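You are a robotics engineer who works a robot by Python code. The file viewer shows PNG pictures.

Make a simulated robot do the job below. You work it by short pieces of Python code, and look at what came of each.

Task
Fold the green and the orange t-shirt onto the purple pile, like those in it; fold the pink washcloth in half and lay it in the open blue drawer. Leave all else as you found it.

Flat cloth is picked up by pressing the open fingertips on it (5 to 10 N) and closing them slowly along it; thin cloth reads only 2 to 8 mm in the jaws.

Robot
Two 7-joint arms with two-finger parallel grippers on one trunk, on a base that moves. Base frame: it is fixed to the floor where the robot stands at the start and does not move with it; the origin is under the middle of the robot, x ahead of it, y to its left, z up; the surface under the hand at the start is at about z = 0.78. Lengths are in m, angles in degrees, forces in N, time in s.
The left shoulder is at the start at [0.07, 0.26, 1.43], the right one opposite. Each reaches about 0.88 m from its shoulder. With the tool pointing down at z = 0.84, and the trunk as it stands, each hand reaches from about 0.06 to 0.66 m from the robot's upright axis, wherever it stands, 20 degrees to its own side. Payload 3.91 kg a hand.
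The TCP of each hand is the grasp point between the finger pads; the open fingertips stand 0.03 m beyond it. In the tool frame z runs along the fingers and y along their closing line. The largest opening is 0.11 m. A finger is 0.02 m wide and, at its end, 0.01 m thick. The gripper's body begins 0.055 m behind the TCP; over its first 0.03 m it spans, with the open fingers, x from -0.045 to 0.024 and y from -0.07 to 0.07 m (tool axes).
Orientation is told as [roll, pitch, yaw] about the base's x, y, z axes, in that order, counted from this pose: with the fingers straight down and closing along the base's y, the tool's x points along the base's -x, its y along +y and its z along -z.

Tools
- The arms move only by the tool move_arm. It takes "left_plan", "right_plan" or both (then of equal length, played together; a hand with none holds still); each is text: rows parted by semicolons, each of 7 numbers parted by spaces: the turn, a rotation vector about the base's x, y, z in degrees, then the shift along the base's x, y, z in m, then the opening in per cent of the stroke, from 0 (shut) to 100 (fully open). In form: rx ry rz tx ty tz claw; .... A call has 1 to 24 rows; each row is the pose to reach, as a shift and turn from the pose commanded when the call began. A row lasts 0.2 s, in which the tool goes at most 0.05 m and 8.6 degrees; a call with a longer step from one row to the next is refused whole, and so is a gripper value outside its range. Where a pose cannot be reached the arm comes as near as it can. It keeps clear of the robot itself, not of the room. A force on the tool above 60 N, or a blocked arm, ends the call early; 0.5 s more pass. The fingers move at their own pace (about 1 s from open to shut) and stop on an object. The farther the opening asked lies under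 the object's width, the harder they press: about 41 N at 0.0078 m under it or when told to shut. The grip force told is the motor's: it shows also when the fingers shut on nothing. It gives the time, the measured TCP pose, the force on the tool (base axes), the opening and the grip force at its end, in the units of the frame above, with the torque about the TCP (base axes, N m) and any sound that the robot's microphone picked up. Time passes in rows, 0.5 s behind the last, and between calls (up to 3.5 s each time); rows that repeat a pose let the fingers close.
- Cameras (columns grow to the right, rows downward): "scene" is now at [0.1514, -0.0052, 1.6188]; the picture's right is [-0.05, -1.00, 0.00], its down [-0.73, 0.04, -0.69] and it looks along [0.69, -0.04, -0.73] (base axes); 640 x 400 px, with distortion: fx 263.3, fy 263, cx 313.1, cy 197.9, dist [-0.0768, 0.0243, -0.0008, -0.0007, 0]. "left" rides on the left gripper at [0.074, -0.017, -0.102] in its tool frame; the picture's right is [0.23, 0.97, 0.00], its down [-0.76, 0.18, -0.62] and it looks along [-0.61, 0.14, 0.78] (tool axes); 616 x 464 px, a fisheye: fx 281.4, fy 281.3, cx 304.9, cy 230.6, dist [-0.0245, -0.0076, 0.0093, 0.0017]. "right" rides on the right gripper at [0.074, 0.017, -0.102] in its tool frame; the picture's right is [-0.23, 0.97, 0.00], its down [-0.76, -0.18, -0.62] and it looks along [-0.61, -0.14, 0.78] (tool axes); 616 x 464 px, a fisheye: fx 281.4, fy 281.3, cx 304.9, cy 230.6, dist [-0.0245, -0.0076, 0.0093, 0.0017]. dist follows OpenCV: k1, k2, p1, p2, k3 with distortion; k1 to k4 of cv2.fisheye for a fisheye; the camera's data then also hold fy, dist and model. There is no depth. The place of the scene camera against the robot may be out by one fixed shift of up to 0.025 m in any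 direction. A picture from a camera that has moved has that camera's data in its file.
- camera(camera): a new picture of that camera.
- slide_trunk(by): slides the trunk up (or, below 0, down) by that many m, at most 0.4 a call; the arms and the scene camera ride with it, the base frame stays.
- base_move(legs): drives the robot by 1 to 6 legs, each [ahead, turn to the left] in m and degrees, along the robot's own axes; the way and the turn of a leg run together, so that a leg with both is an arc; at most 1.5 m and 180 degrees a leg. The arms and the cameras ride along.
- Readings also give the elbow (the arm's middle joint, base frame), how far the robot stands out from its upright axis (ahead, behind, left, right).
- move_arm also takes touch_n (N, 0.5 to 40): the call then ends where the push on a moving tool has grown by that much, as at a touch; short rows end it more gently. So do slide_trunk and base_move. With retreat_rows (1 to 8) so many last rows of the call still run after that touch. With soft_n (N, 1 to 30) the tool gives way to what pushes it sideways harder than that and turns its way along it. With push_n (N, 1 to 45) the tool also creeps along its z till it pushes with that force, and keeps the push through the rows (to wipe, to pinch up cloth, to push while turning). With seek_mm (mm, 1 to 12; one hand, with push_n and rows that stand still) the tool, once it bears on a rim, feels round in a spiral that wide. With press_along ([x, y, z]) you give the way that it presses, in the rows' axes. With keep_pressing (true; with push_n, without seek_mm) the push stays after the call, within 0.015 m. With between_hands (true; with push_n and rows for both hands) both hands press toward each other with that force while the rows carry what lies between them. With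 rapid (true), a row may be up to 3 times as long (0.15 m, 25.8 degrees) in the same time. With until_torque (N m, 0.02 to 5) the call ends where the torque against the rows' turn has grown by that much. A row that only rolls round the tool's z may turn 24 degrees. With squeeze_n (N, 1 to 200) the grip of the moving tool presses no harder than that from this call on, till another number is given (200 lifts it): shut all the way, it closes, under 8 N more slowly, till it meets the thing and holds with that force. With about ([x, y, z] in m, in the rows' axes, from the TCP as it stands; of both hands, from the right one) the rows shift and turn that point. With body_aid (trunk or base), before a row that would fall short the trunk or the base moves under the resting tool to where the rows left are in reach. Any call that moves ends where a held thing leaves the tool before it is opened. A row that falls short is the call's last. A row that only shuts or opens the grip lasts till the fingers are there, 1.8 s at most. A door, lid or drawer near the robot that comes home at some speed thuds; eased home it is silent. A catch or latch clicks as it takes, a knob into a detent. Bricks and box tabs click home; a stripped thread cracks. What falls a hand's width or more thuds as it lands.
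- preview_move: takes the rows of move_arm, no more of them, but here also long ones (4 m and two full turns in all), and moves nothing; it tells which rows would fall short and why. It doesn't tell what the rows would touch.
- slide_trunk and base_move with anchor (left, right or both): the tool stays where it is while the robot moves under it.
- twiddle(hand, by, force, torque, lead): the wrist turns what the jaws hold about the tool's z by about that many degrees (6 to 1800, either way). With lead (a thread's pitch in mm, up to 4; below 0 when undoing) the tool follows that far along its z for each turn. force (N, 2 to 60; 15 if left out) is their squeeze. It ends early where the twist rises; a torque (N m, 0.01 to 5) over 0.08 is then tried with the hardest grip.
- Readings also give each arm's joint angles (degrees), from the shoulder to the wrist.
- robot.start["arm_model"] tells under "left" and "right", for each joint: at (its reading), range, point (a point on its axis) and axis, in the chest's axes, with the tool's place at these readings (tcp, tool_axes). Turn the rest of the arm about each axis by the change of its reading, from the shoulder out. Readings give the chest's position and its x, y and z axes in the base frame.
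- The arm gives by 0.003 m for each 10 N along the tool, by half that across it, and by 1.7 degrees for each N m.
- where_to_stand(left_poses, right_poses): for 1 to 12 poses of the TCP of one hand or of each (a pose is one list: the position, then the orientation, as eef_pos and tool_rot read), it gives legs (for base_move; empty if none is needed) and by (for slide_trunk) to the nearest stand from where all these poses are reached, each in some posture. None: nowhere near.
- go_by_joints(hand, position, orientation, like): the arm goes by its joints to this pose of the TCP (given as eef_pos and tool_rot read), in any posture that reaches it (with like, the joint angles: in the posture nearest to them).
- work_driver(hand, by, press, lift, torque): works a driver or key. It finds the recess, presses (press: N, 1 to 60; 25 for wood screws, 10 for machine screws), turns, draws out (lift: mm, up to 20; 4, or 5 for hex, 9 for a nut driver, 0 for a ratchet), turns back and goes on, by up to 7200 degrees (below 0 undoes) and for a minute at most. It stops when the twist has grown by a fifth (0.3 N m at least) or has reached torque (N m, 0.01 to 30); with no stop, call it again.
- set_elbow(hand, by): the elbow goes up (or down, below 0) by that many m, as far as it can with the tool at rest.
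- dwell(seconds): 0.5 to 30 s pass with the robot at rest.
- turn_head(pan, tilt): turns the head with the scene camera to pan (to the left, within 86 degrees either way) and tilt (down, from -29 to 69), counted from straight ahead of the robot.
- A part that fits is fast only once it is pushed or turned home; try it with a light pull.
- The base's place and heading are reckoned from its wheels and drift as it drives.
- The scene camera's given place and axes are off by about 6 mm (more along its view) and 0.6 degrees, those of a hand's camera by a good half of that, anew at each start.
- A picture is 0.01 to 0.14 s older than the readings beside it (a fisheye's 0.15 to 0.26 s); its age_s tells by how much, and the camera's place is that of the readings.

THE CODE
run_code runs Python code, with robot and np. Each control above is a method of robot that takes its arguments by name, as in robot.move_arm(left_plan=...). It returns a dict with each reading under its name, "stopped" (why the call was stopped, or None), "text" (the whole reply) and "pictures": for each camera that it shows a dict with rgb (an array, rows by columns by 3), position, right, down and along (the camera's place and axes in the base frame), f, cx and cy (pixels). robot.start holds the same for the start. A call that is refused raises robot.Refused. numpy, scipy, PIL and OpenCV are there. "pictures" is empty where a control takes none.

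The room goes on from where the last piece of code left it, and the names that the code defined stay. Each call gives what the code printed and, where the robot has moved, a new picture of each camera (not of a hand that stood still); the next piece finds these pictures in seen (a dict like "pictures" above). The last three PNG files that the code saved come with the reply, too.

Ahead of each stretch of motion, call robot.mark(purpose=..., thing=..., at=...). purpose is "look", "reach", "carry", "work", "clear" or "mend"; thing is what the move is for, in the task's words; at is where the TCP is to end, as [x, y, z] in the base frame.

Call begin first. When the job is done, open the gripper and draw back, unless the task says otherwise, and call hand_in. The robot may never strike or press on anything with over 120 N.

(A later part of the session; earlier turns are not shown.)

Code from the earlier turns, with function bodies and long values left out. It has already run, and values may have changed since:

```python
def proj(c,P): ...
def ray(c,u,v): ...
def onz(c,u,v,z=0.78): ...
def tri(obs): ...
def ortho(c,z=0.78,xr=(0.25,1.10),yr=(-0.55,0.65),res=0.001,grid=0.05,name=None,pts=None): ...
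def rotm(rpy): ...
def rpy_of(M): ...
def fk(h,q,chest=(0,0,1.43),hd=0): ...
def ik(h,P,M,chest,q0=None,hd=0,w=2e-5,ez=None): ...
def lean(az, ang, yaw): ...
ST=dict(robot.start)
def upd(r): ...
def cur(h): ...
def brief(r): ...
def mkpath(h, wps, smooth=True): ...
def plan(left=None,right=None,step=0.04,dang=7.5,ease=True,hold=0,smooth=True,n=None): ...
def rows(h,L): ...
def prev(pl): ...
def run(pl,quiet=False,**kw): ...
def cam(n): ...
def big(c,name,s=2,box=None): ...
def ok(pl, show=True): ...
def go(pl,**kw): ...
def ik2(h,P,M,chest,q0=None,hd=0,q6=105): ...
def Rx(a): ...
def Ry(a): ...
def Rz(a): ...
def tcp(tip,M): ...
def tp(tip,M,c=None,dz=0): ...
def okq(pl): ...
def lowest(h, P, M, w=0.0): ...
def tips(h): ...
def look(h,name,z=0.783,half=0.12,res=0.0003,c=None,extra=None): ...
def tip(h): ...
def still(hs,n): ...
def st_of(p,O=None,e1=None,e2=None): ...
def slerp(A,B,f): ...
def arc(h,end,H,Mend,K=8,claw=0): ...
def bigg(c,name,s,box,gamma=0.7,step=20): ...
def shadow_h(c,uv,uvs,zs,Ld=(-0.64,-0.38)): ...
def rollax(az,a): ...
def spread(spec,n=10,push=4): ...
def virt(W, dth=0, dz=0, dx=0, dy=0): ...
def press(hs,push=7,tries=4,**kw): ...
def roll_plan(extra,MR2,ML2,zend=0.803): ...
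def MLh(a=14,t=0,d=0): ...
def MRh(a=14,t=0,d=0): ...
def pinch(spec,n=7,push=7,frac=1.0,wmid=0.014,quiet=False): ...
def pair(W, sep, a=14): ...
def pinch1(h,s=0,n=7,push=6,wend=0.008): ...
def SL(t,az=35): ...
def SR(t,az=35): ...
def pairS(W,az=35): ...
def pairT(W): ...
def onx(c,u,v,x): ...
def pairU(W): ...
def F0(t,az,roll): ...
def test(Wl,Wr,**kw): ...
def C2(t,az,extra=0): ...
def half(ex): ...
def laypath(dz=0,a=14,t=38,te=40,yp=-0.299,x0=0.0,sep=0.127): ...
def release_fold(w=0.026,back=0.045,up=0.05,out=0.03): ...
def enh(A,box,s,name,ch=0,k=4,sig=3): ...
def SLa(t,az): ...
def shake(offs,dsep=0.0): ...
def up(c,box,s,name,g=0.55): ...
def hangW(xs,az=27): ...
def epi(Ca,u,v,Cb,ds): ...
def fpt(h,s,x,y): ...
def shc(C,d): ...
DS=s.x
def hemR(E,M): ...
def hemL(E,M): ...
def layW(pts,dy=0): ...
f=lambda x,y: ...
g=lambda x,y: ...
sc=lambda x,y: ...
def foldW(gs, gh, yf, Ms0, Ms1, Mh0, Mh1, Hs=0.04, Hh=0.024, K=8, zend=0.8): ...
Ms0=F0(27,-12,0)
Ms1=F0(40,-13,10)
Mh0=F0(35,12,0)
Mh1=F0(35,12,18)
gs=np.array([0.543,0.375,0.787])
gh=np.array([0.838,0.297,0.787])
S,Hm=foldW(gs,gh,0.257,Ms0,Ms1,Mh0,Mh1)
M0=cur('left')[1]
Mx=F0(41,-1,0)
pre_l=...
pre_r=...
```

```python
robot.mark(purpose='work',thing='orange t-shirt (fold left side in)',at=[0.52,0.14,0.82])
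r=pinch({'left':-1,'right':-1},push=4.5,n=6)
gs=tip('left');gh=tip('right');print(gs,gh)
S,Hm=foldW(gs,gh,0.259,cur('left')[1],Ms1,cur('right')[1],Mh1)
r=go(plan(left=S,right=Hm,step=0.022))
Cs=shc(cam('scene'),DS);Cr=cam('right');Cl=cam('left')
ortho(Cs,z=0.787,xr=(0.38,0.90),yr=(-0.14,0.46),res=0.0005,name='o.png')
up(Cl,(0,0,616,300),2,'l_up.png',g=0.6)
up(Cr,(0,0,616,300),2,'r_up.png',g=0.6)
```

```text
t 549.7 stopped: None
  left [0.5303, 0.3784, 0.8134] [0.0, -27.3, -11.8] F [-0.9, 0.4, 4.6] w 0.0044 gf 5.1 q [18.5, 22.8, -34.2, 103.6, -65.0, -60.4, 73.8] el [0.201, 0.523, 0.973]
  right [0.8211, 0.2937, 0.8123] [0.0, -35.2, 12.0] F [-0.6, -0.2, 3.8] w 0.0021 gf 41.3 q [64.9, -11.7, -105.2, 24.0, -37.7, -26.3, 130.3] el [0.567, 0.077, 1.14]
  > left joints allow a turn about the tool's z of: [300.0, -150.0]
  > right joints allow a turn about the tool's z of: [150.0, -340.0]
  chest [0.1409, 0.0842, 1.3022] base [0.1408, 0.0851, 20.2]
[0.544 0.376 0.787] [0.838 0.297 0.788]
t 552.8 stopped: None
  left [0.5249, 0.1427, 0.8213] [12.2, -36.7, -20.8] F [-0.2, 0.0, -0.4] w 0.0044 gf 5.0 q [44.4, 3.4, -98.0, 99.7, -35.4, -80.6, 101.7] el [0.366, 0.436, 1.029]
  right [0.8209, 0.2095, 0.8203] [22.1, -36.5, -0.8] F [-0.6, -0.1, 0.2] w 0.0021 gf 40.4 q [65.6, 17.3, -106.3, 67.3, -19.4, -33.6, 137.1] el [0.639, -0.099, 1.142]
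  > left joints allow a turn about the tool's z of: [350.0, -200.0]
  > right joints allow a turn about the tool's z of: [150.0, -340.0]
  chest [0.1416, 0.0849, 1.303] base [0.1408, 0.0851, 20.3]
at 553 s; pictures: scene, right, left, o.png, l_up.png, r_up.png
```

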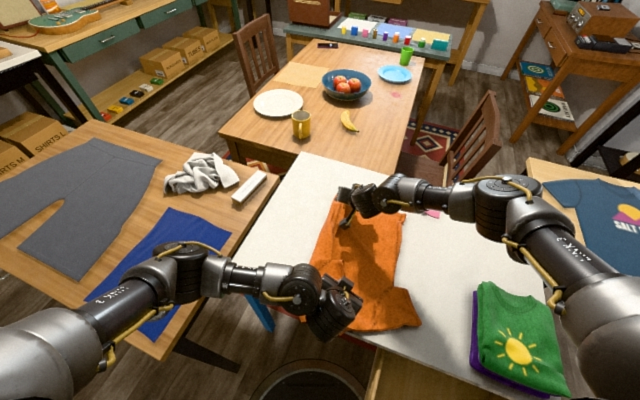

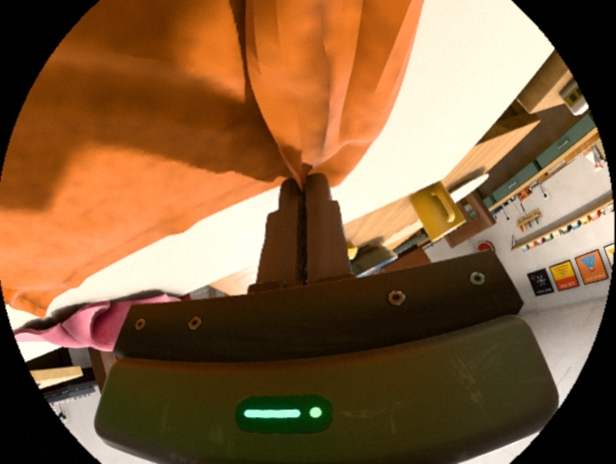

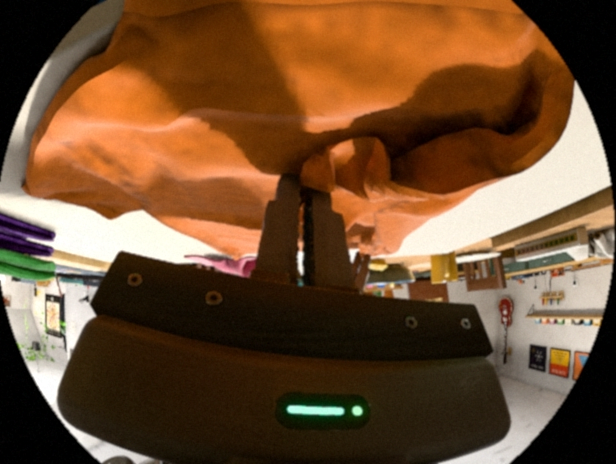

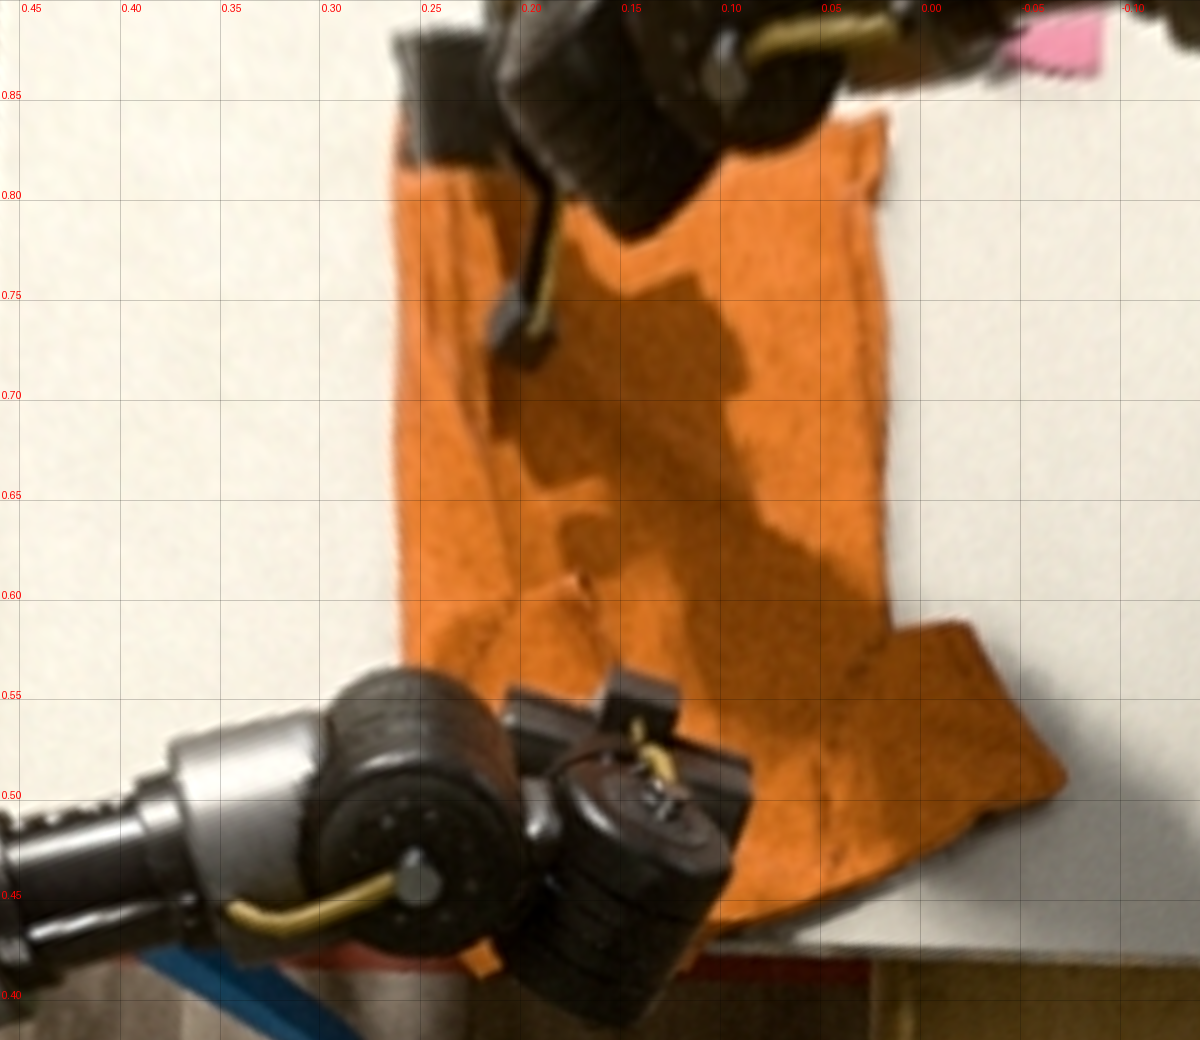

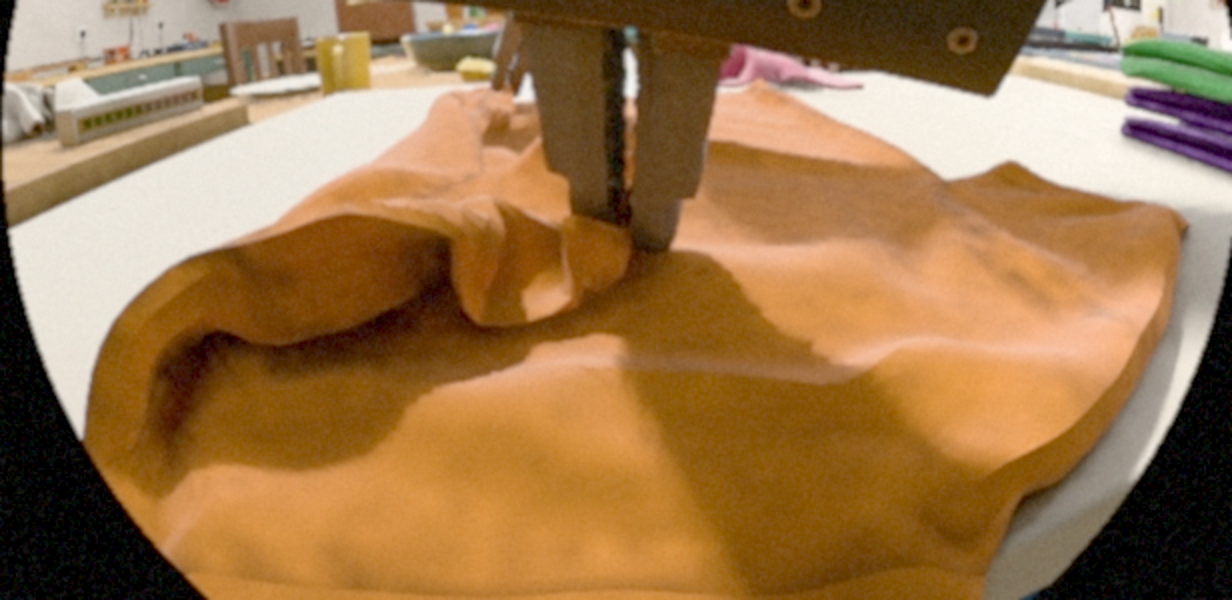

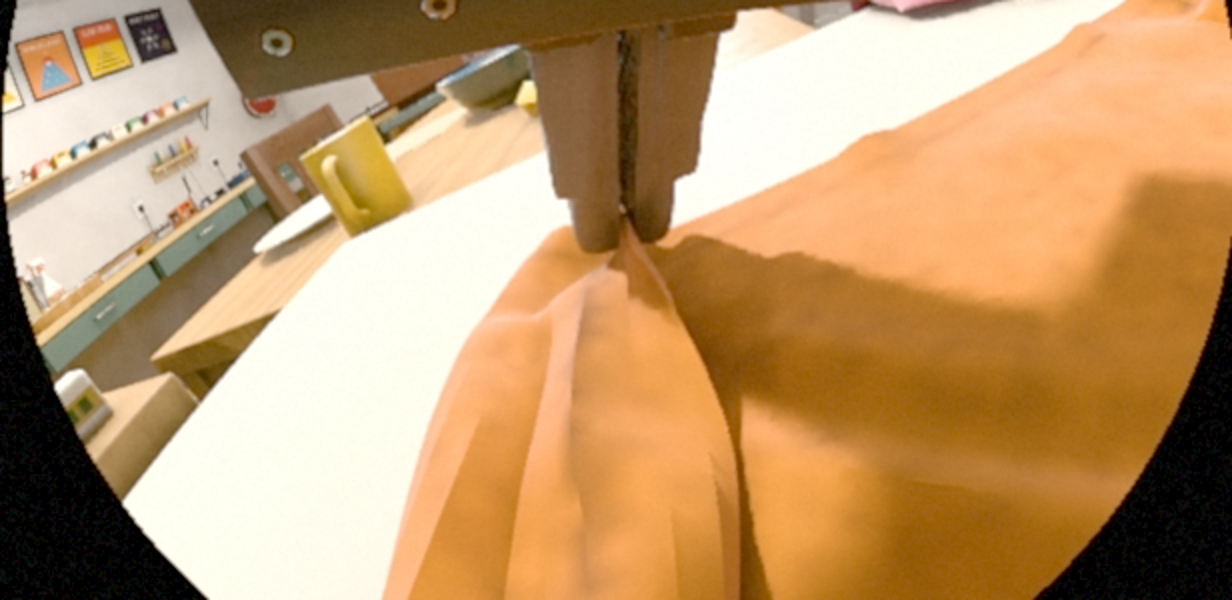

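```python
tl_,tr_=tip('left'),tip('right');print(tl_,tr_)
Wl=[tp([0.538,tl_[1]-0.024,0.802],F0(40,-13,14),0)]
Wr=[tp([0.838,tr_[1]-0.013,0.797],F0(35,12,22),0)]
r=go(plan(left=Wl,right=Wr,step=0.008),quiet=True)
Cs=shc(cam('scene'),DS);Cr=cam('right');Cl=cam('left')
ortho(Cs,z=0.79,xr=(0.38,0.90),yr=(-0.14,0.46),res=0.0005,name='o.png')
up(Cl,(0,0,616,300),2,'l_up.png',g=0.6)
ortho(Cl,z=0.795,xr=(0.40,0.66),yr=(0.02,0.32),res=0.0003,grid=0.02,name='lo.png',pts=tips('left'))
```

```text
[0.544 0.142 0.798] [0.838 0.221 0.798]
at 555 s; pictures: scene, right, left, o.png, l_up.png, lo.png
```

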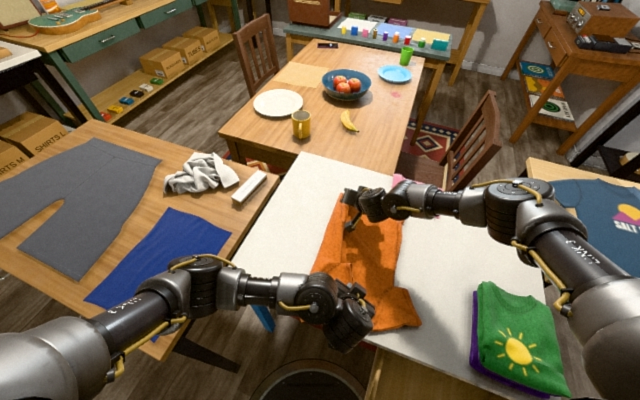

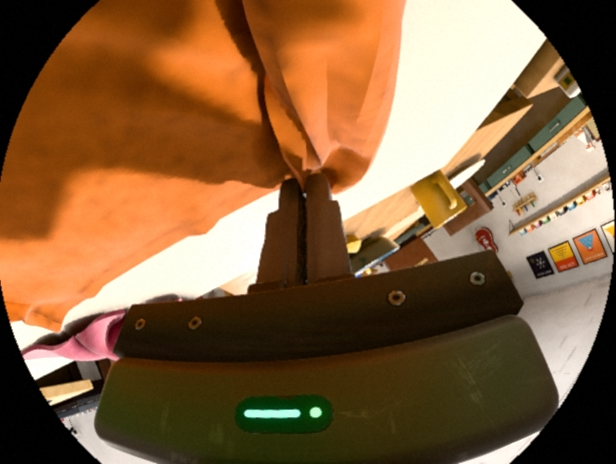

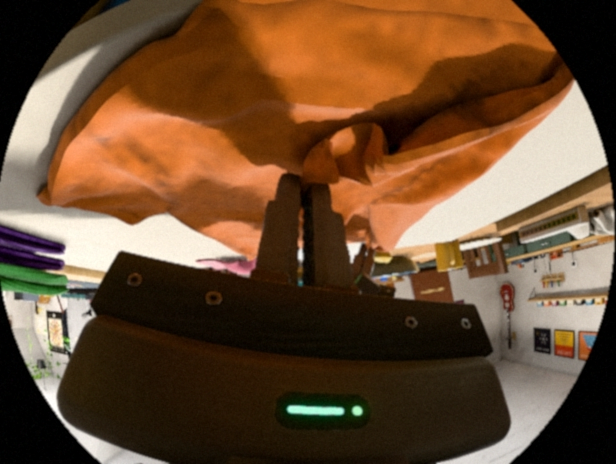

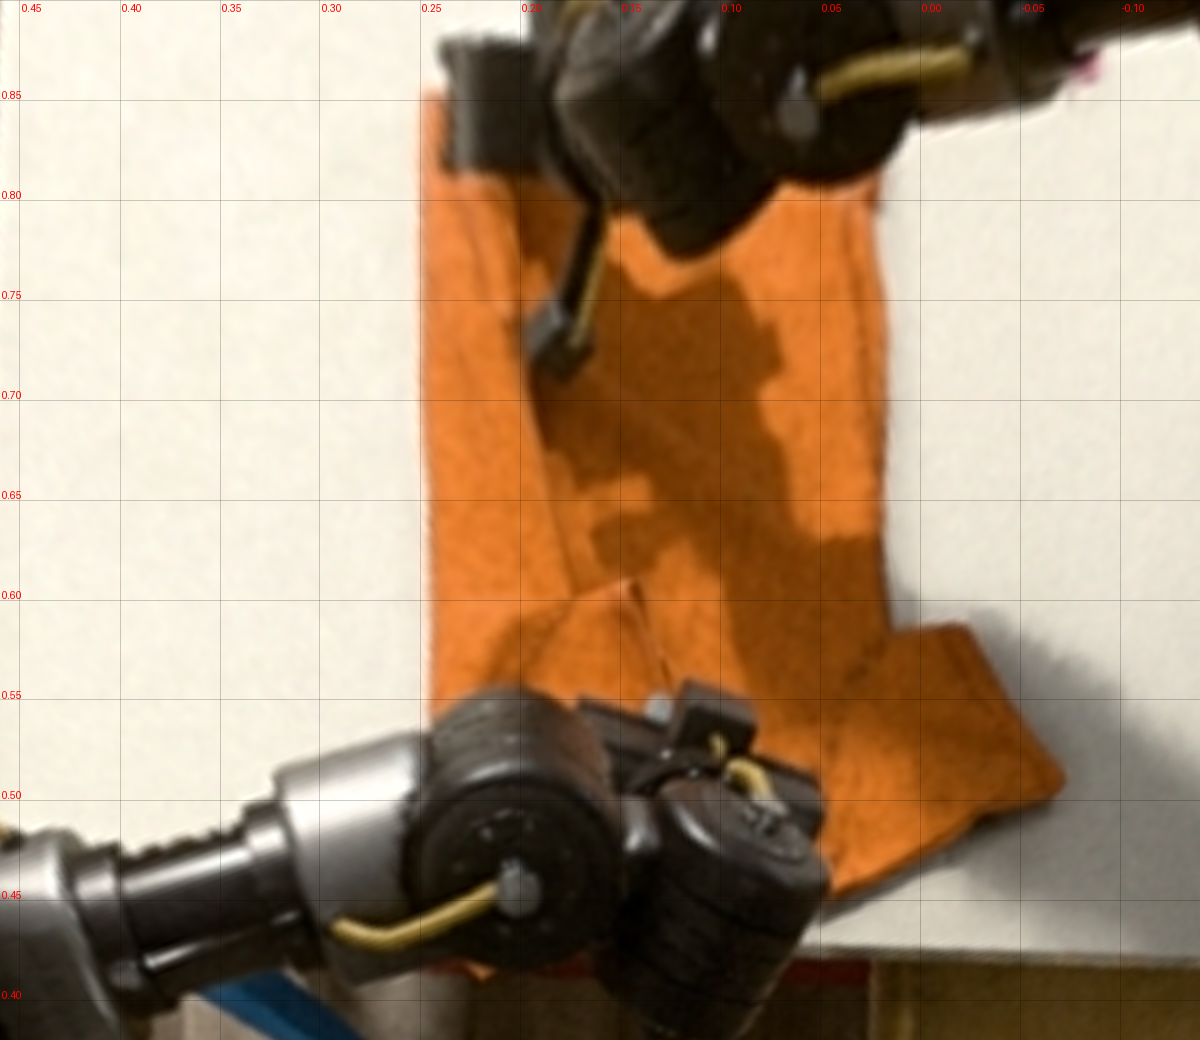

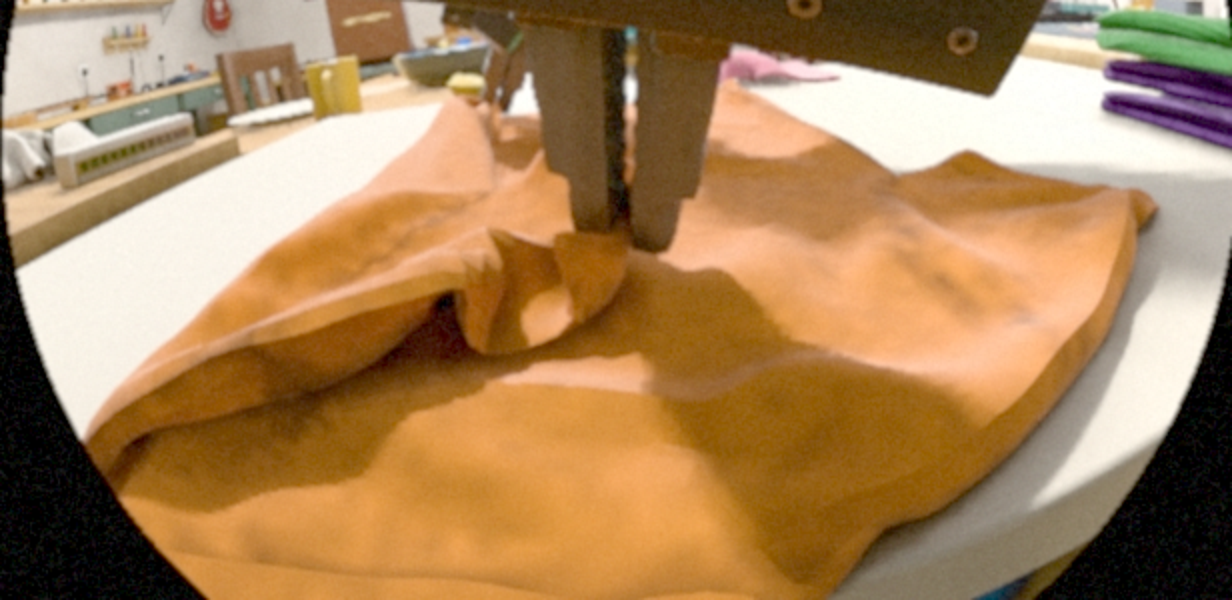

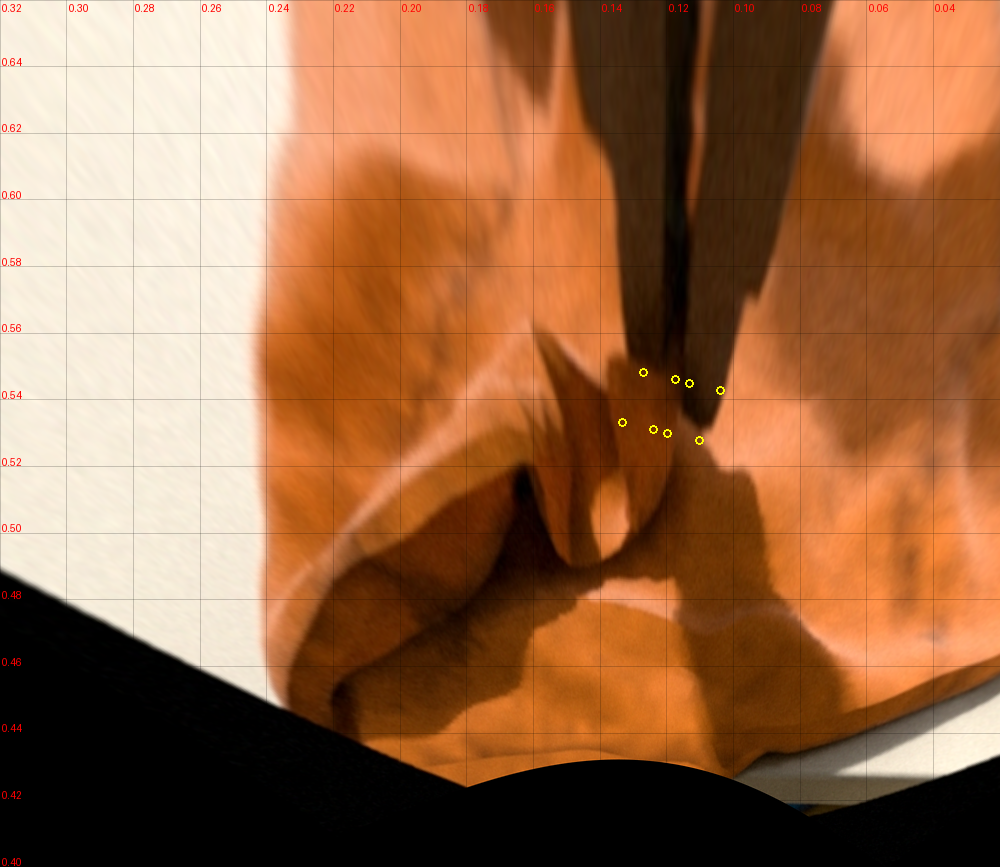

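```python
def relfold(h,s,w=0.018,inward=0.035,upz=0.055):
    # s: side (tool y sign) of the finger that stays put
    p,M=cur(h); w0=ST[h+'_grip_width']; o=-s*M[:,1]*(w-w0)/2; k=w/0.0011; d=np.array([0,s,0.])
    return [(p+o*0.5+[0,0,0.001],M,k*0.6),(p+o+[0,0,0.002],M,k),(p+o+[0,0,0.002],M,k),(p+o+d*inward*0.2+[0,0,0.007],M,k),(p+o+d*inward*0.5+[0,0,0.014],M,k),(p+o+d*inward*0.8+[0,0,upz*0.55],M,k),(p+o+d*inward+[0,0,upz],M,k)]
robot.mark(purpose='clear',thing='orange t-shirt',at=list(cur('left')[0]+[0,-0.03,0.055]))
r=go({'left':relfold('left',-1),'right':relfold('right',-1)})
Cs=shc(cam('scene'),DS);Cr=cam('right');Cl=cam('left')
ortho(Cs,z=0.79,xr=(0.38,0.90),yr=(-0.14,0.46),res=0.0005,name='o.png')
up(Cl,(0,0,616,300),2,'l_up.png',g=0.6)
up(Cr,(0,0,616,300),2,'r_up.png',g=0.6)
```

```text
t 556.6 stopped: None
  left [0.5209, 0.0887, 0.882] [16.9, -35.4, -23.5] F [-0.5, 0.6, 0.3] w 0.0182 gf 0.0 q [31.5, -5.2, -79.5, 101.1, -44.2, -97.2, 87.5] el [0.327, 0.362, 0.987]
  right [0.8202, 0.1671, 0.8768] [26.9, -36.6, -4.1] F [-0.7, -0.5, 0.1] w 0.0182 gf 0.1 q [70.5, 27.8, -106.1, 83.3, -20.0, -36.7, 140.4] el [0.655, -0.164, 1.179]
  > left joints allow a turn about the tool's z of: [60.0, -160.0]
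  > right joints allow a turn about the tool's z of: [140.0, -340.0]
  chest [0.1417, 0.0842, 1.3029] base [0.1408, 0.0851, 20.3]
at 557 s; pictures: scene, right, left, o.png, l_up.png, r_up.png
```

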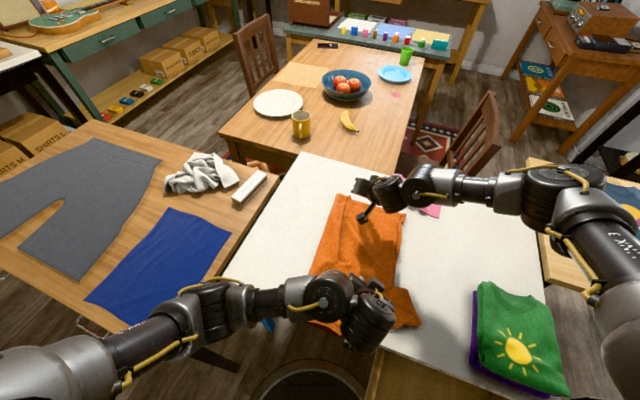

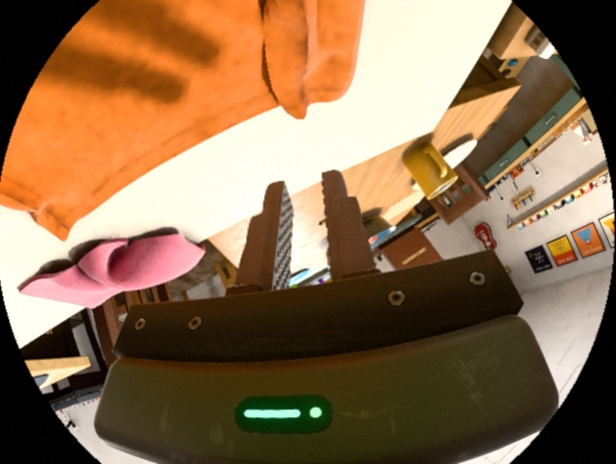

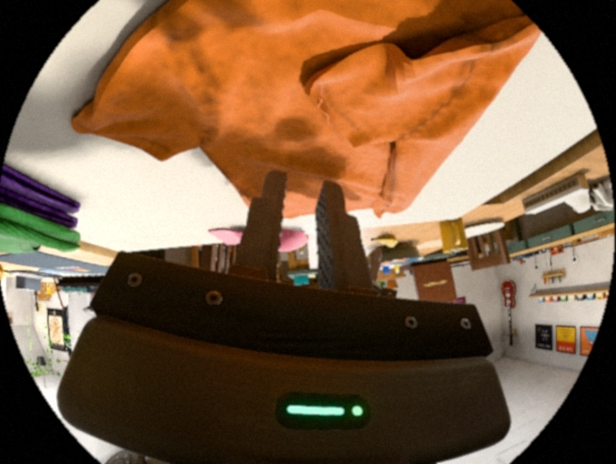

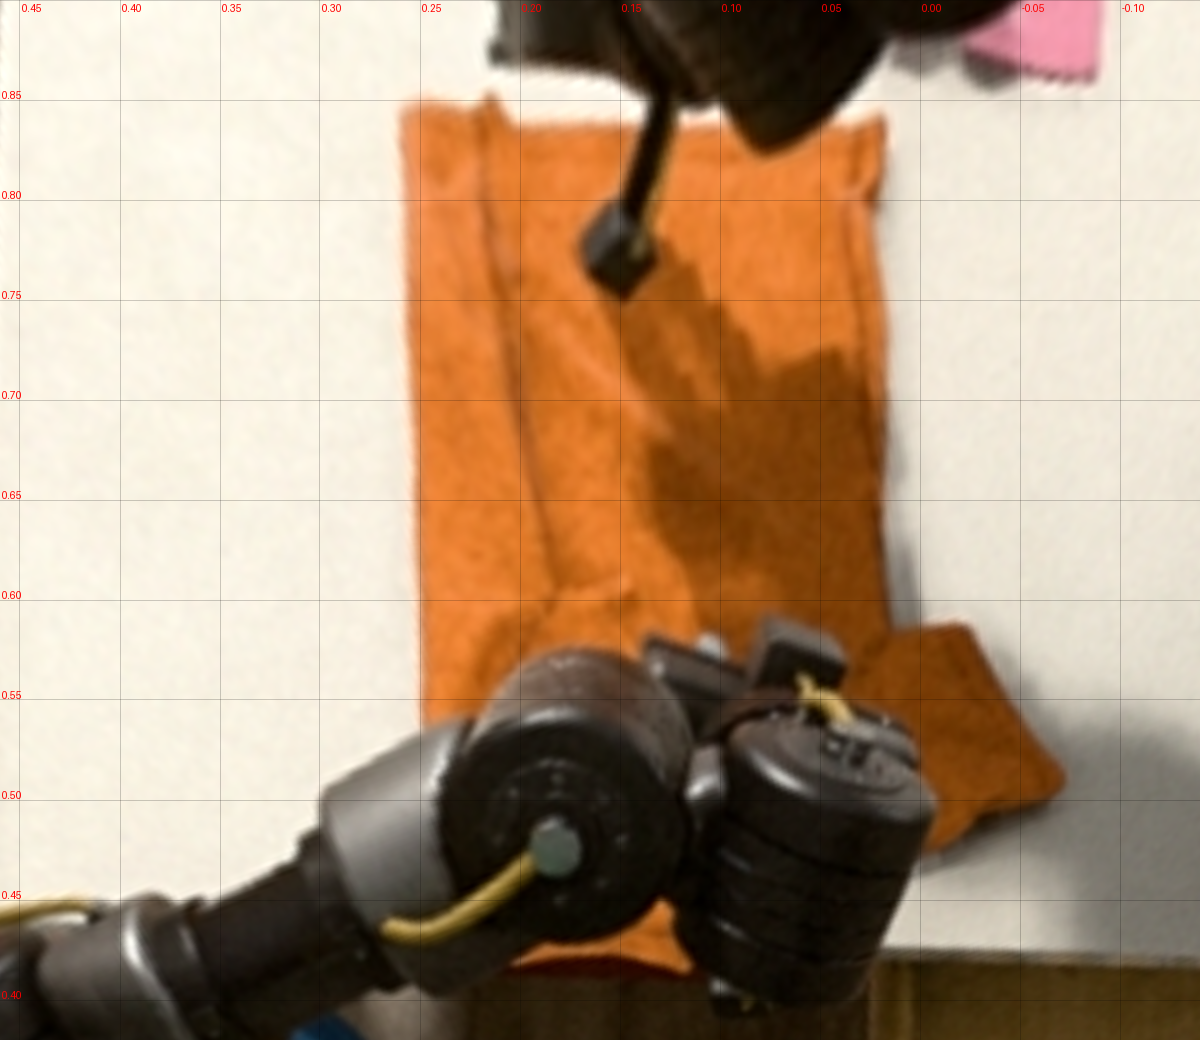

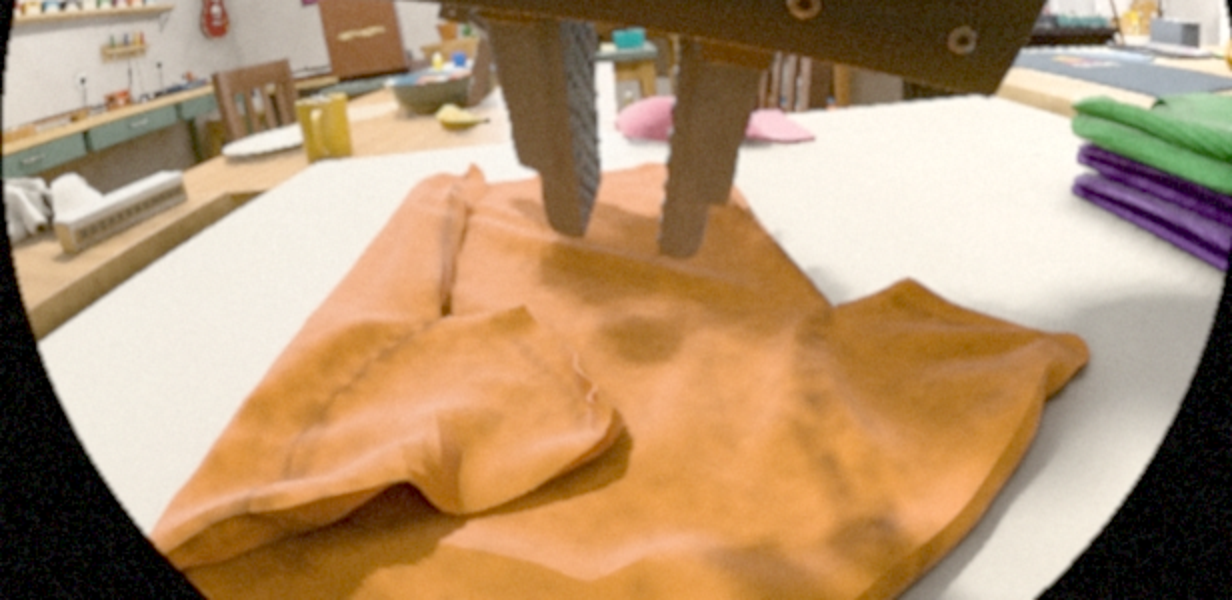

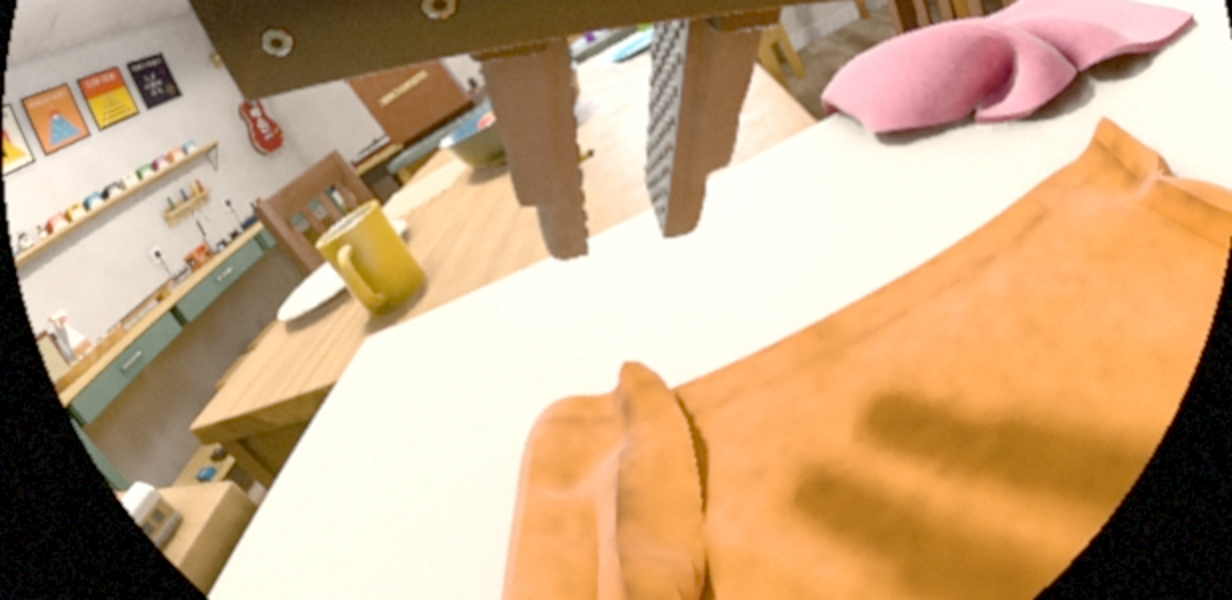

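```python
robot.mark(purpose='reach',thing='orange t-shirt right sleeve and hem',at=[0.51,-0.06,0.85])
r=upd(robot.base_move(legs=[[0,-28.3]],anchor='left')); brief(r)
Cs=shc(cam('scene'),DS);Cr=cam('right');Cl=cam('left')
ortho(Cs,z=0.787,xr=(0.38,0.90),yr=(-0.14,0.46),res=0.0005,name='o.png')
ortho(Cl,z=0.787,xr=(0.42,0.70),yr=(-0.12,0.30),res=0.0004,grid=0.02,name='lo.png')
print(tip('left'),tip('right'))
```

```text
t 561.4 stopped: None
  left [0.521, 0.087, 0.8822] [16.8, -35.7, -23.6] F [-0.1, 0.2, -0.7] w 0.0182 gf 0.1 q [22.2, 13.6, -68.0, 119.4, -36.0, -111.9, 91.3] el [0.408, 0.37, 0.96]
  right [0.7776, -0.1662, 0.8759] [26.8, -36.5, -32.5] F [-0.7, 0.1, 0.0] w 0.0182 gf 0.1 q [69.9, 28.0, -105.2, 83.3, -20.3, -36.8, 139.7] el [0.473, -0.379, 1.176]
  chest [0.142, 0.0845, 1.3027] base [0.1364, 0.0857, -8.2]
[0.54  0.088 0.859] [ 0.798 -0.163  0.854]
at 561 s; pictures: scene, right, o.png, lo.png
```

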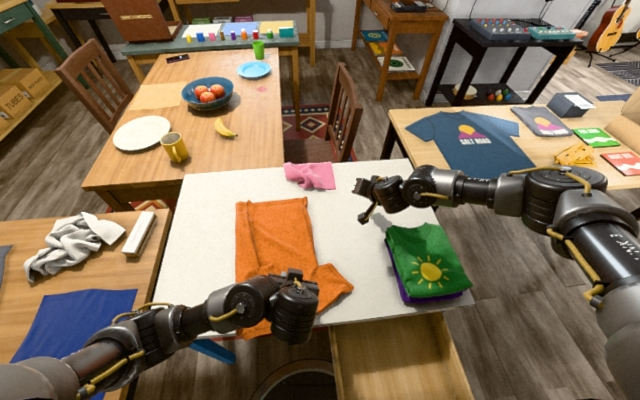

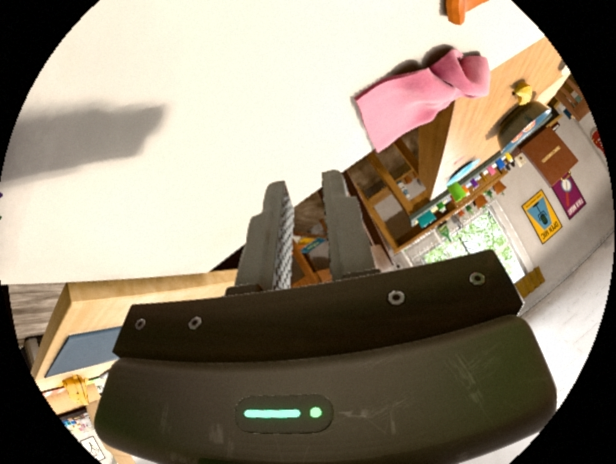

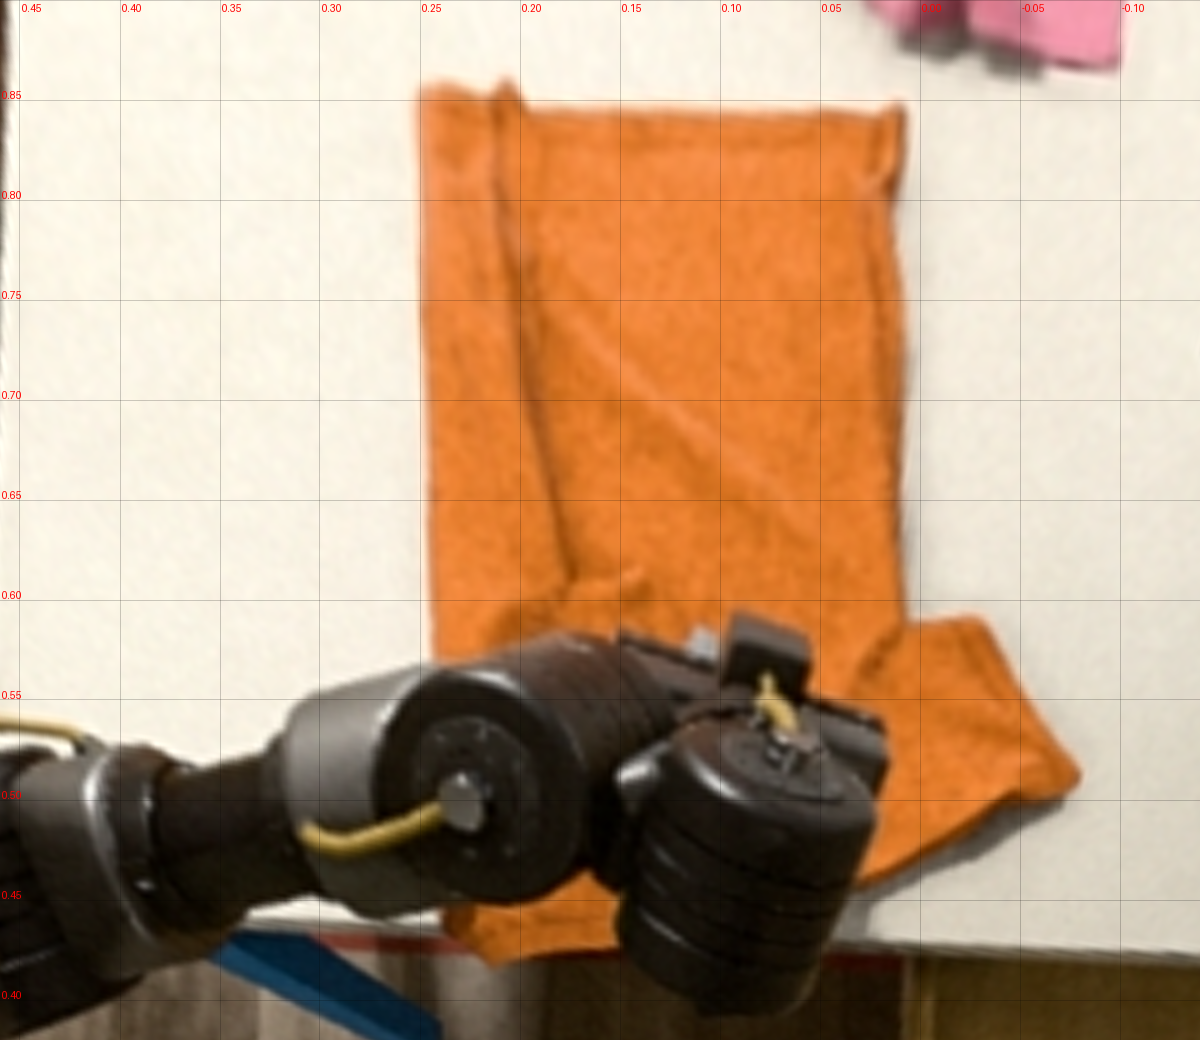

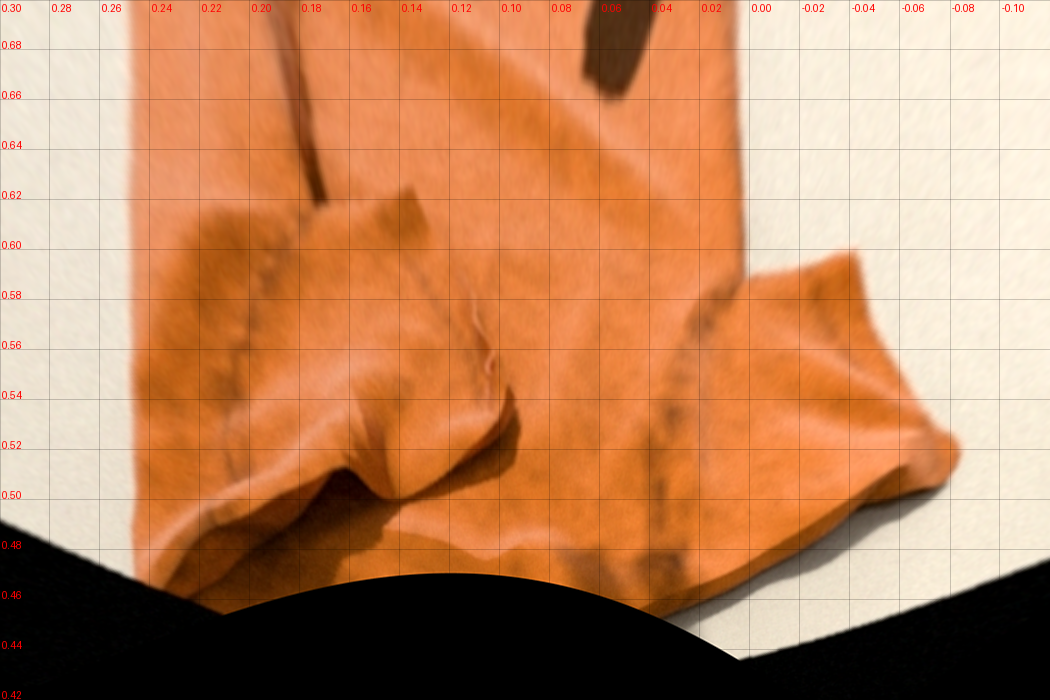

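```python
Ms0=F0(30,20,0);Ms1=F0(40,20,-10);Mh0=F0(34,-3,0);Mh1=F0(34,-3,-18)
gs=np.array([0.539,-0.047,0.787]);gh=np.array([0.838,0.026,0.787])
def foldR(gs,gh,ys,yh,Ms0,Ms1,Mh0,Mh1,zs=0.812,zh=0.797):
    S,_=foldW(gs,gh,ys,Ms0,Ms1,Mh0,Mh1,zend=zs); _,Hm=foldW(gs,gh,yh,Ms0,Ms1,Mh0,Mh1,zend=zh); return S,Hm
S,Hm=foldR(gs,gh,0.061,0.067,Ms0,Ms1,Mh0,Mh1)
ML=cur('left')[1];MR=cur('right')[1]
pre_l=[tp([0.66,0.10,0.865],slerp(ML,Mh0,0.5),30),tp([0.79,0.04,0.85],Mh0,41),tp([0.834,0.006,0.82],Mh0,41)]
pre_r=[tp([0.72,-0.13,0.89],slerp(MR,Ms0,0.55),30),tp([0.59,-0.085,0.87],Ms0,41),tp([0.548,-0.067,0.825],Ms0,41)]
dl=[tp([0.836,0.004,0.791],Mh0,41)];dr=[tp([0.546,-0.066,0.791],Ms0,41)]
for dz in (0,-0.025):
    print(dz); test(pre_l+dl,pre_r+dr,dz=dz); test(pre_l+dl+Hm,pre_r+dr+S,dz=dz)
```

```text
0
preview(10 rows): every row is in reach
preview(16 rows): every row is in reach
-0.025
preview(10 rows): every row is in reach
preview(16 rows): every row is in reach
at 561 s; pictures: scene
```

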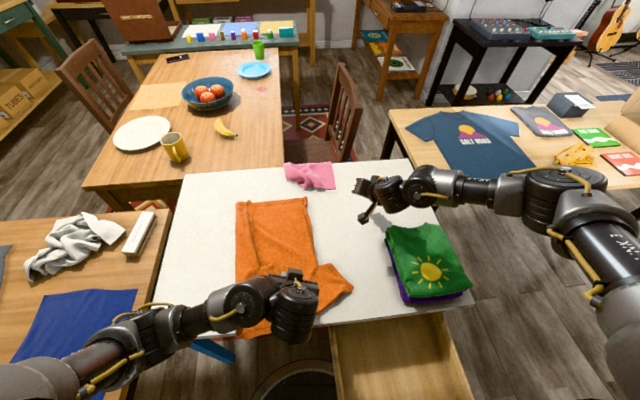

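```python
r=go(plan(left=pre_l,right=pre_r,step=0.038))
Cl=look('left','lo.png',half=0.1,z=0.787); Cr=look('right','ro.png',half=0.1,z=0.787)
up(Cl,(120,20,500,260),3,'l_up.png',g=0.6)
```

```text
t 564.3 stopped: None
  left [0.8171, 0.0067, 0.8452] [0.2, -34.0, -3.1] F [-0.5, 0.0, -0.3] w 0.0458 gf 0.1 q [46.6, -2.0, -55.5, 54.9, -18.2, -65.2, 75.5] el [0.526, 0.253, 1.055]
  right [0.5338, -0.0727, 0.8511] [0.1, -30.1, 19.9] F [-0.3, -0.3, -0.5] w 0.0463 gf 0.1 q [70.4, 23.2, -117.2, 119.3, -44.0, -58.2, 138.6] el [0.486, -0.353, 1.169]
  > left joints allow a turn about the tool's z of: [350.0, -110.0]
  > right joints allow a turn about the tool's z of: [40.0, -320.0]
  chest [0.1419, 0.0838, 1.3021] base [0.1364, 0.0857, -8.2]
at 564 s; pictures: scene, right, left, lo.png, ro.png, l_up.png
```

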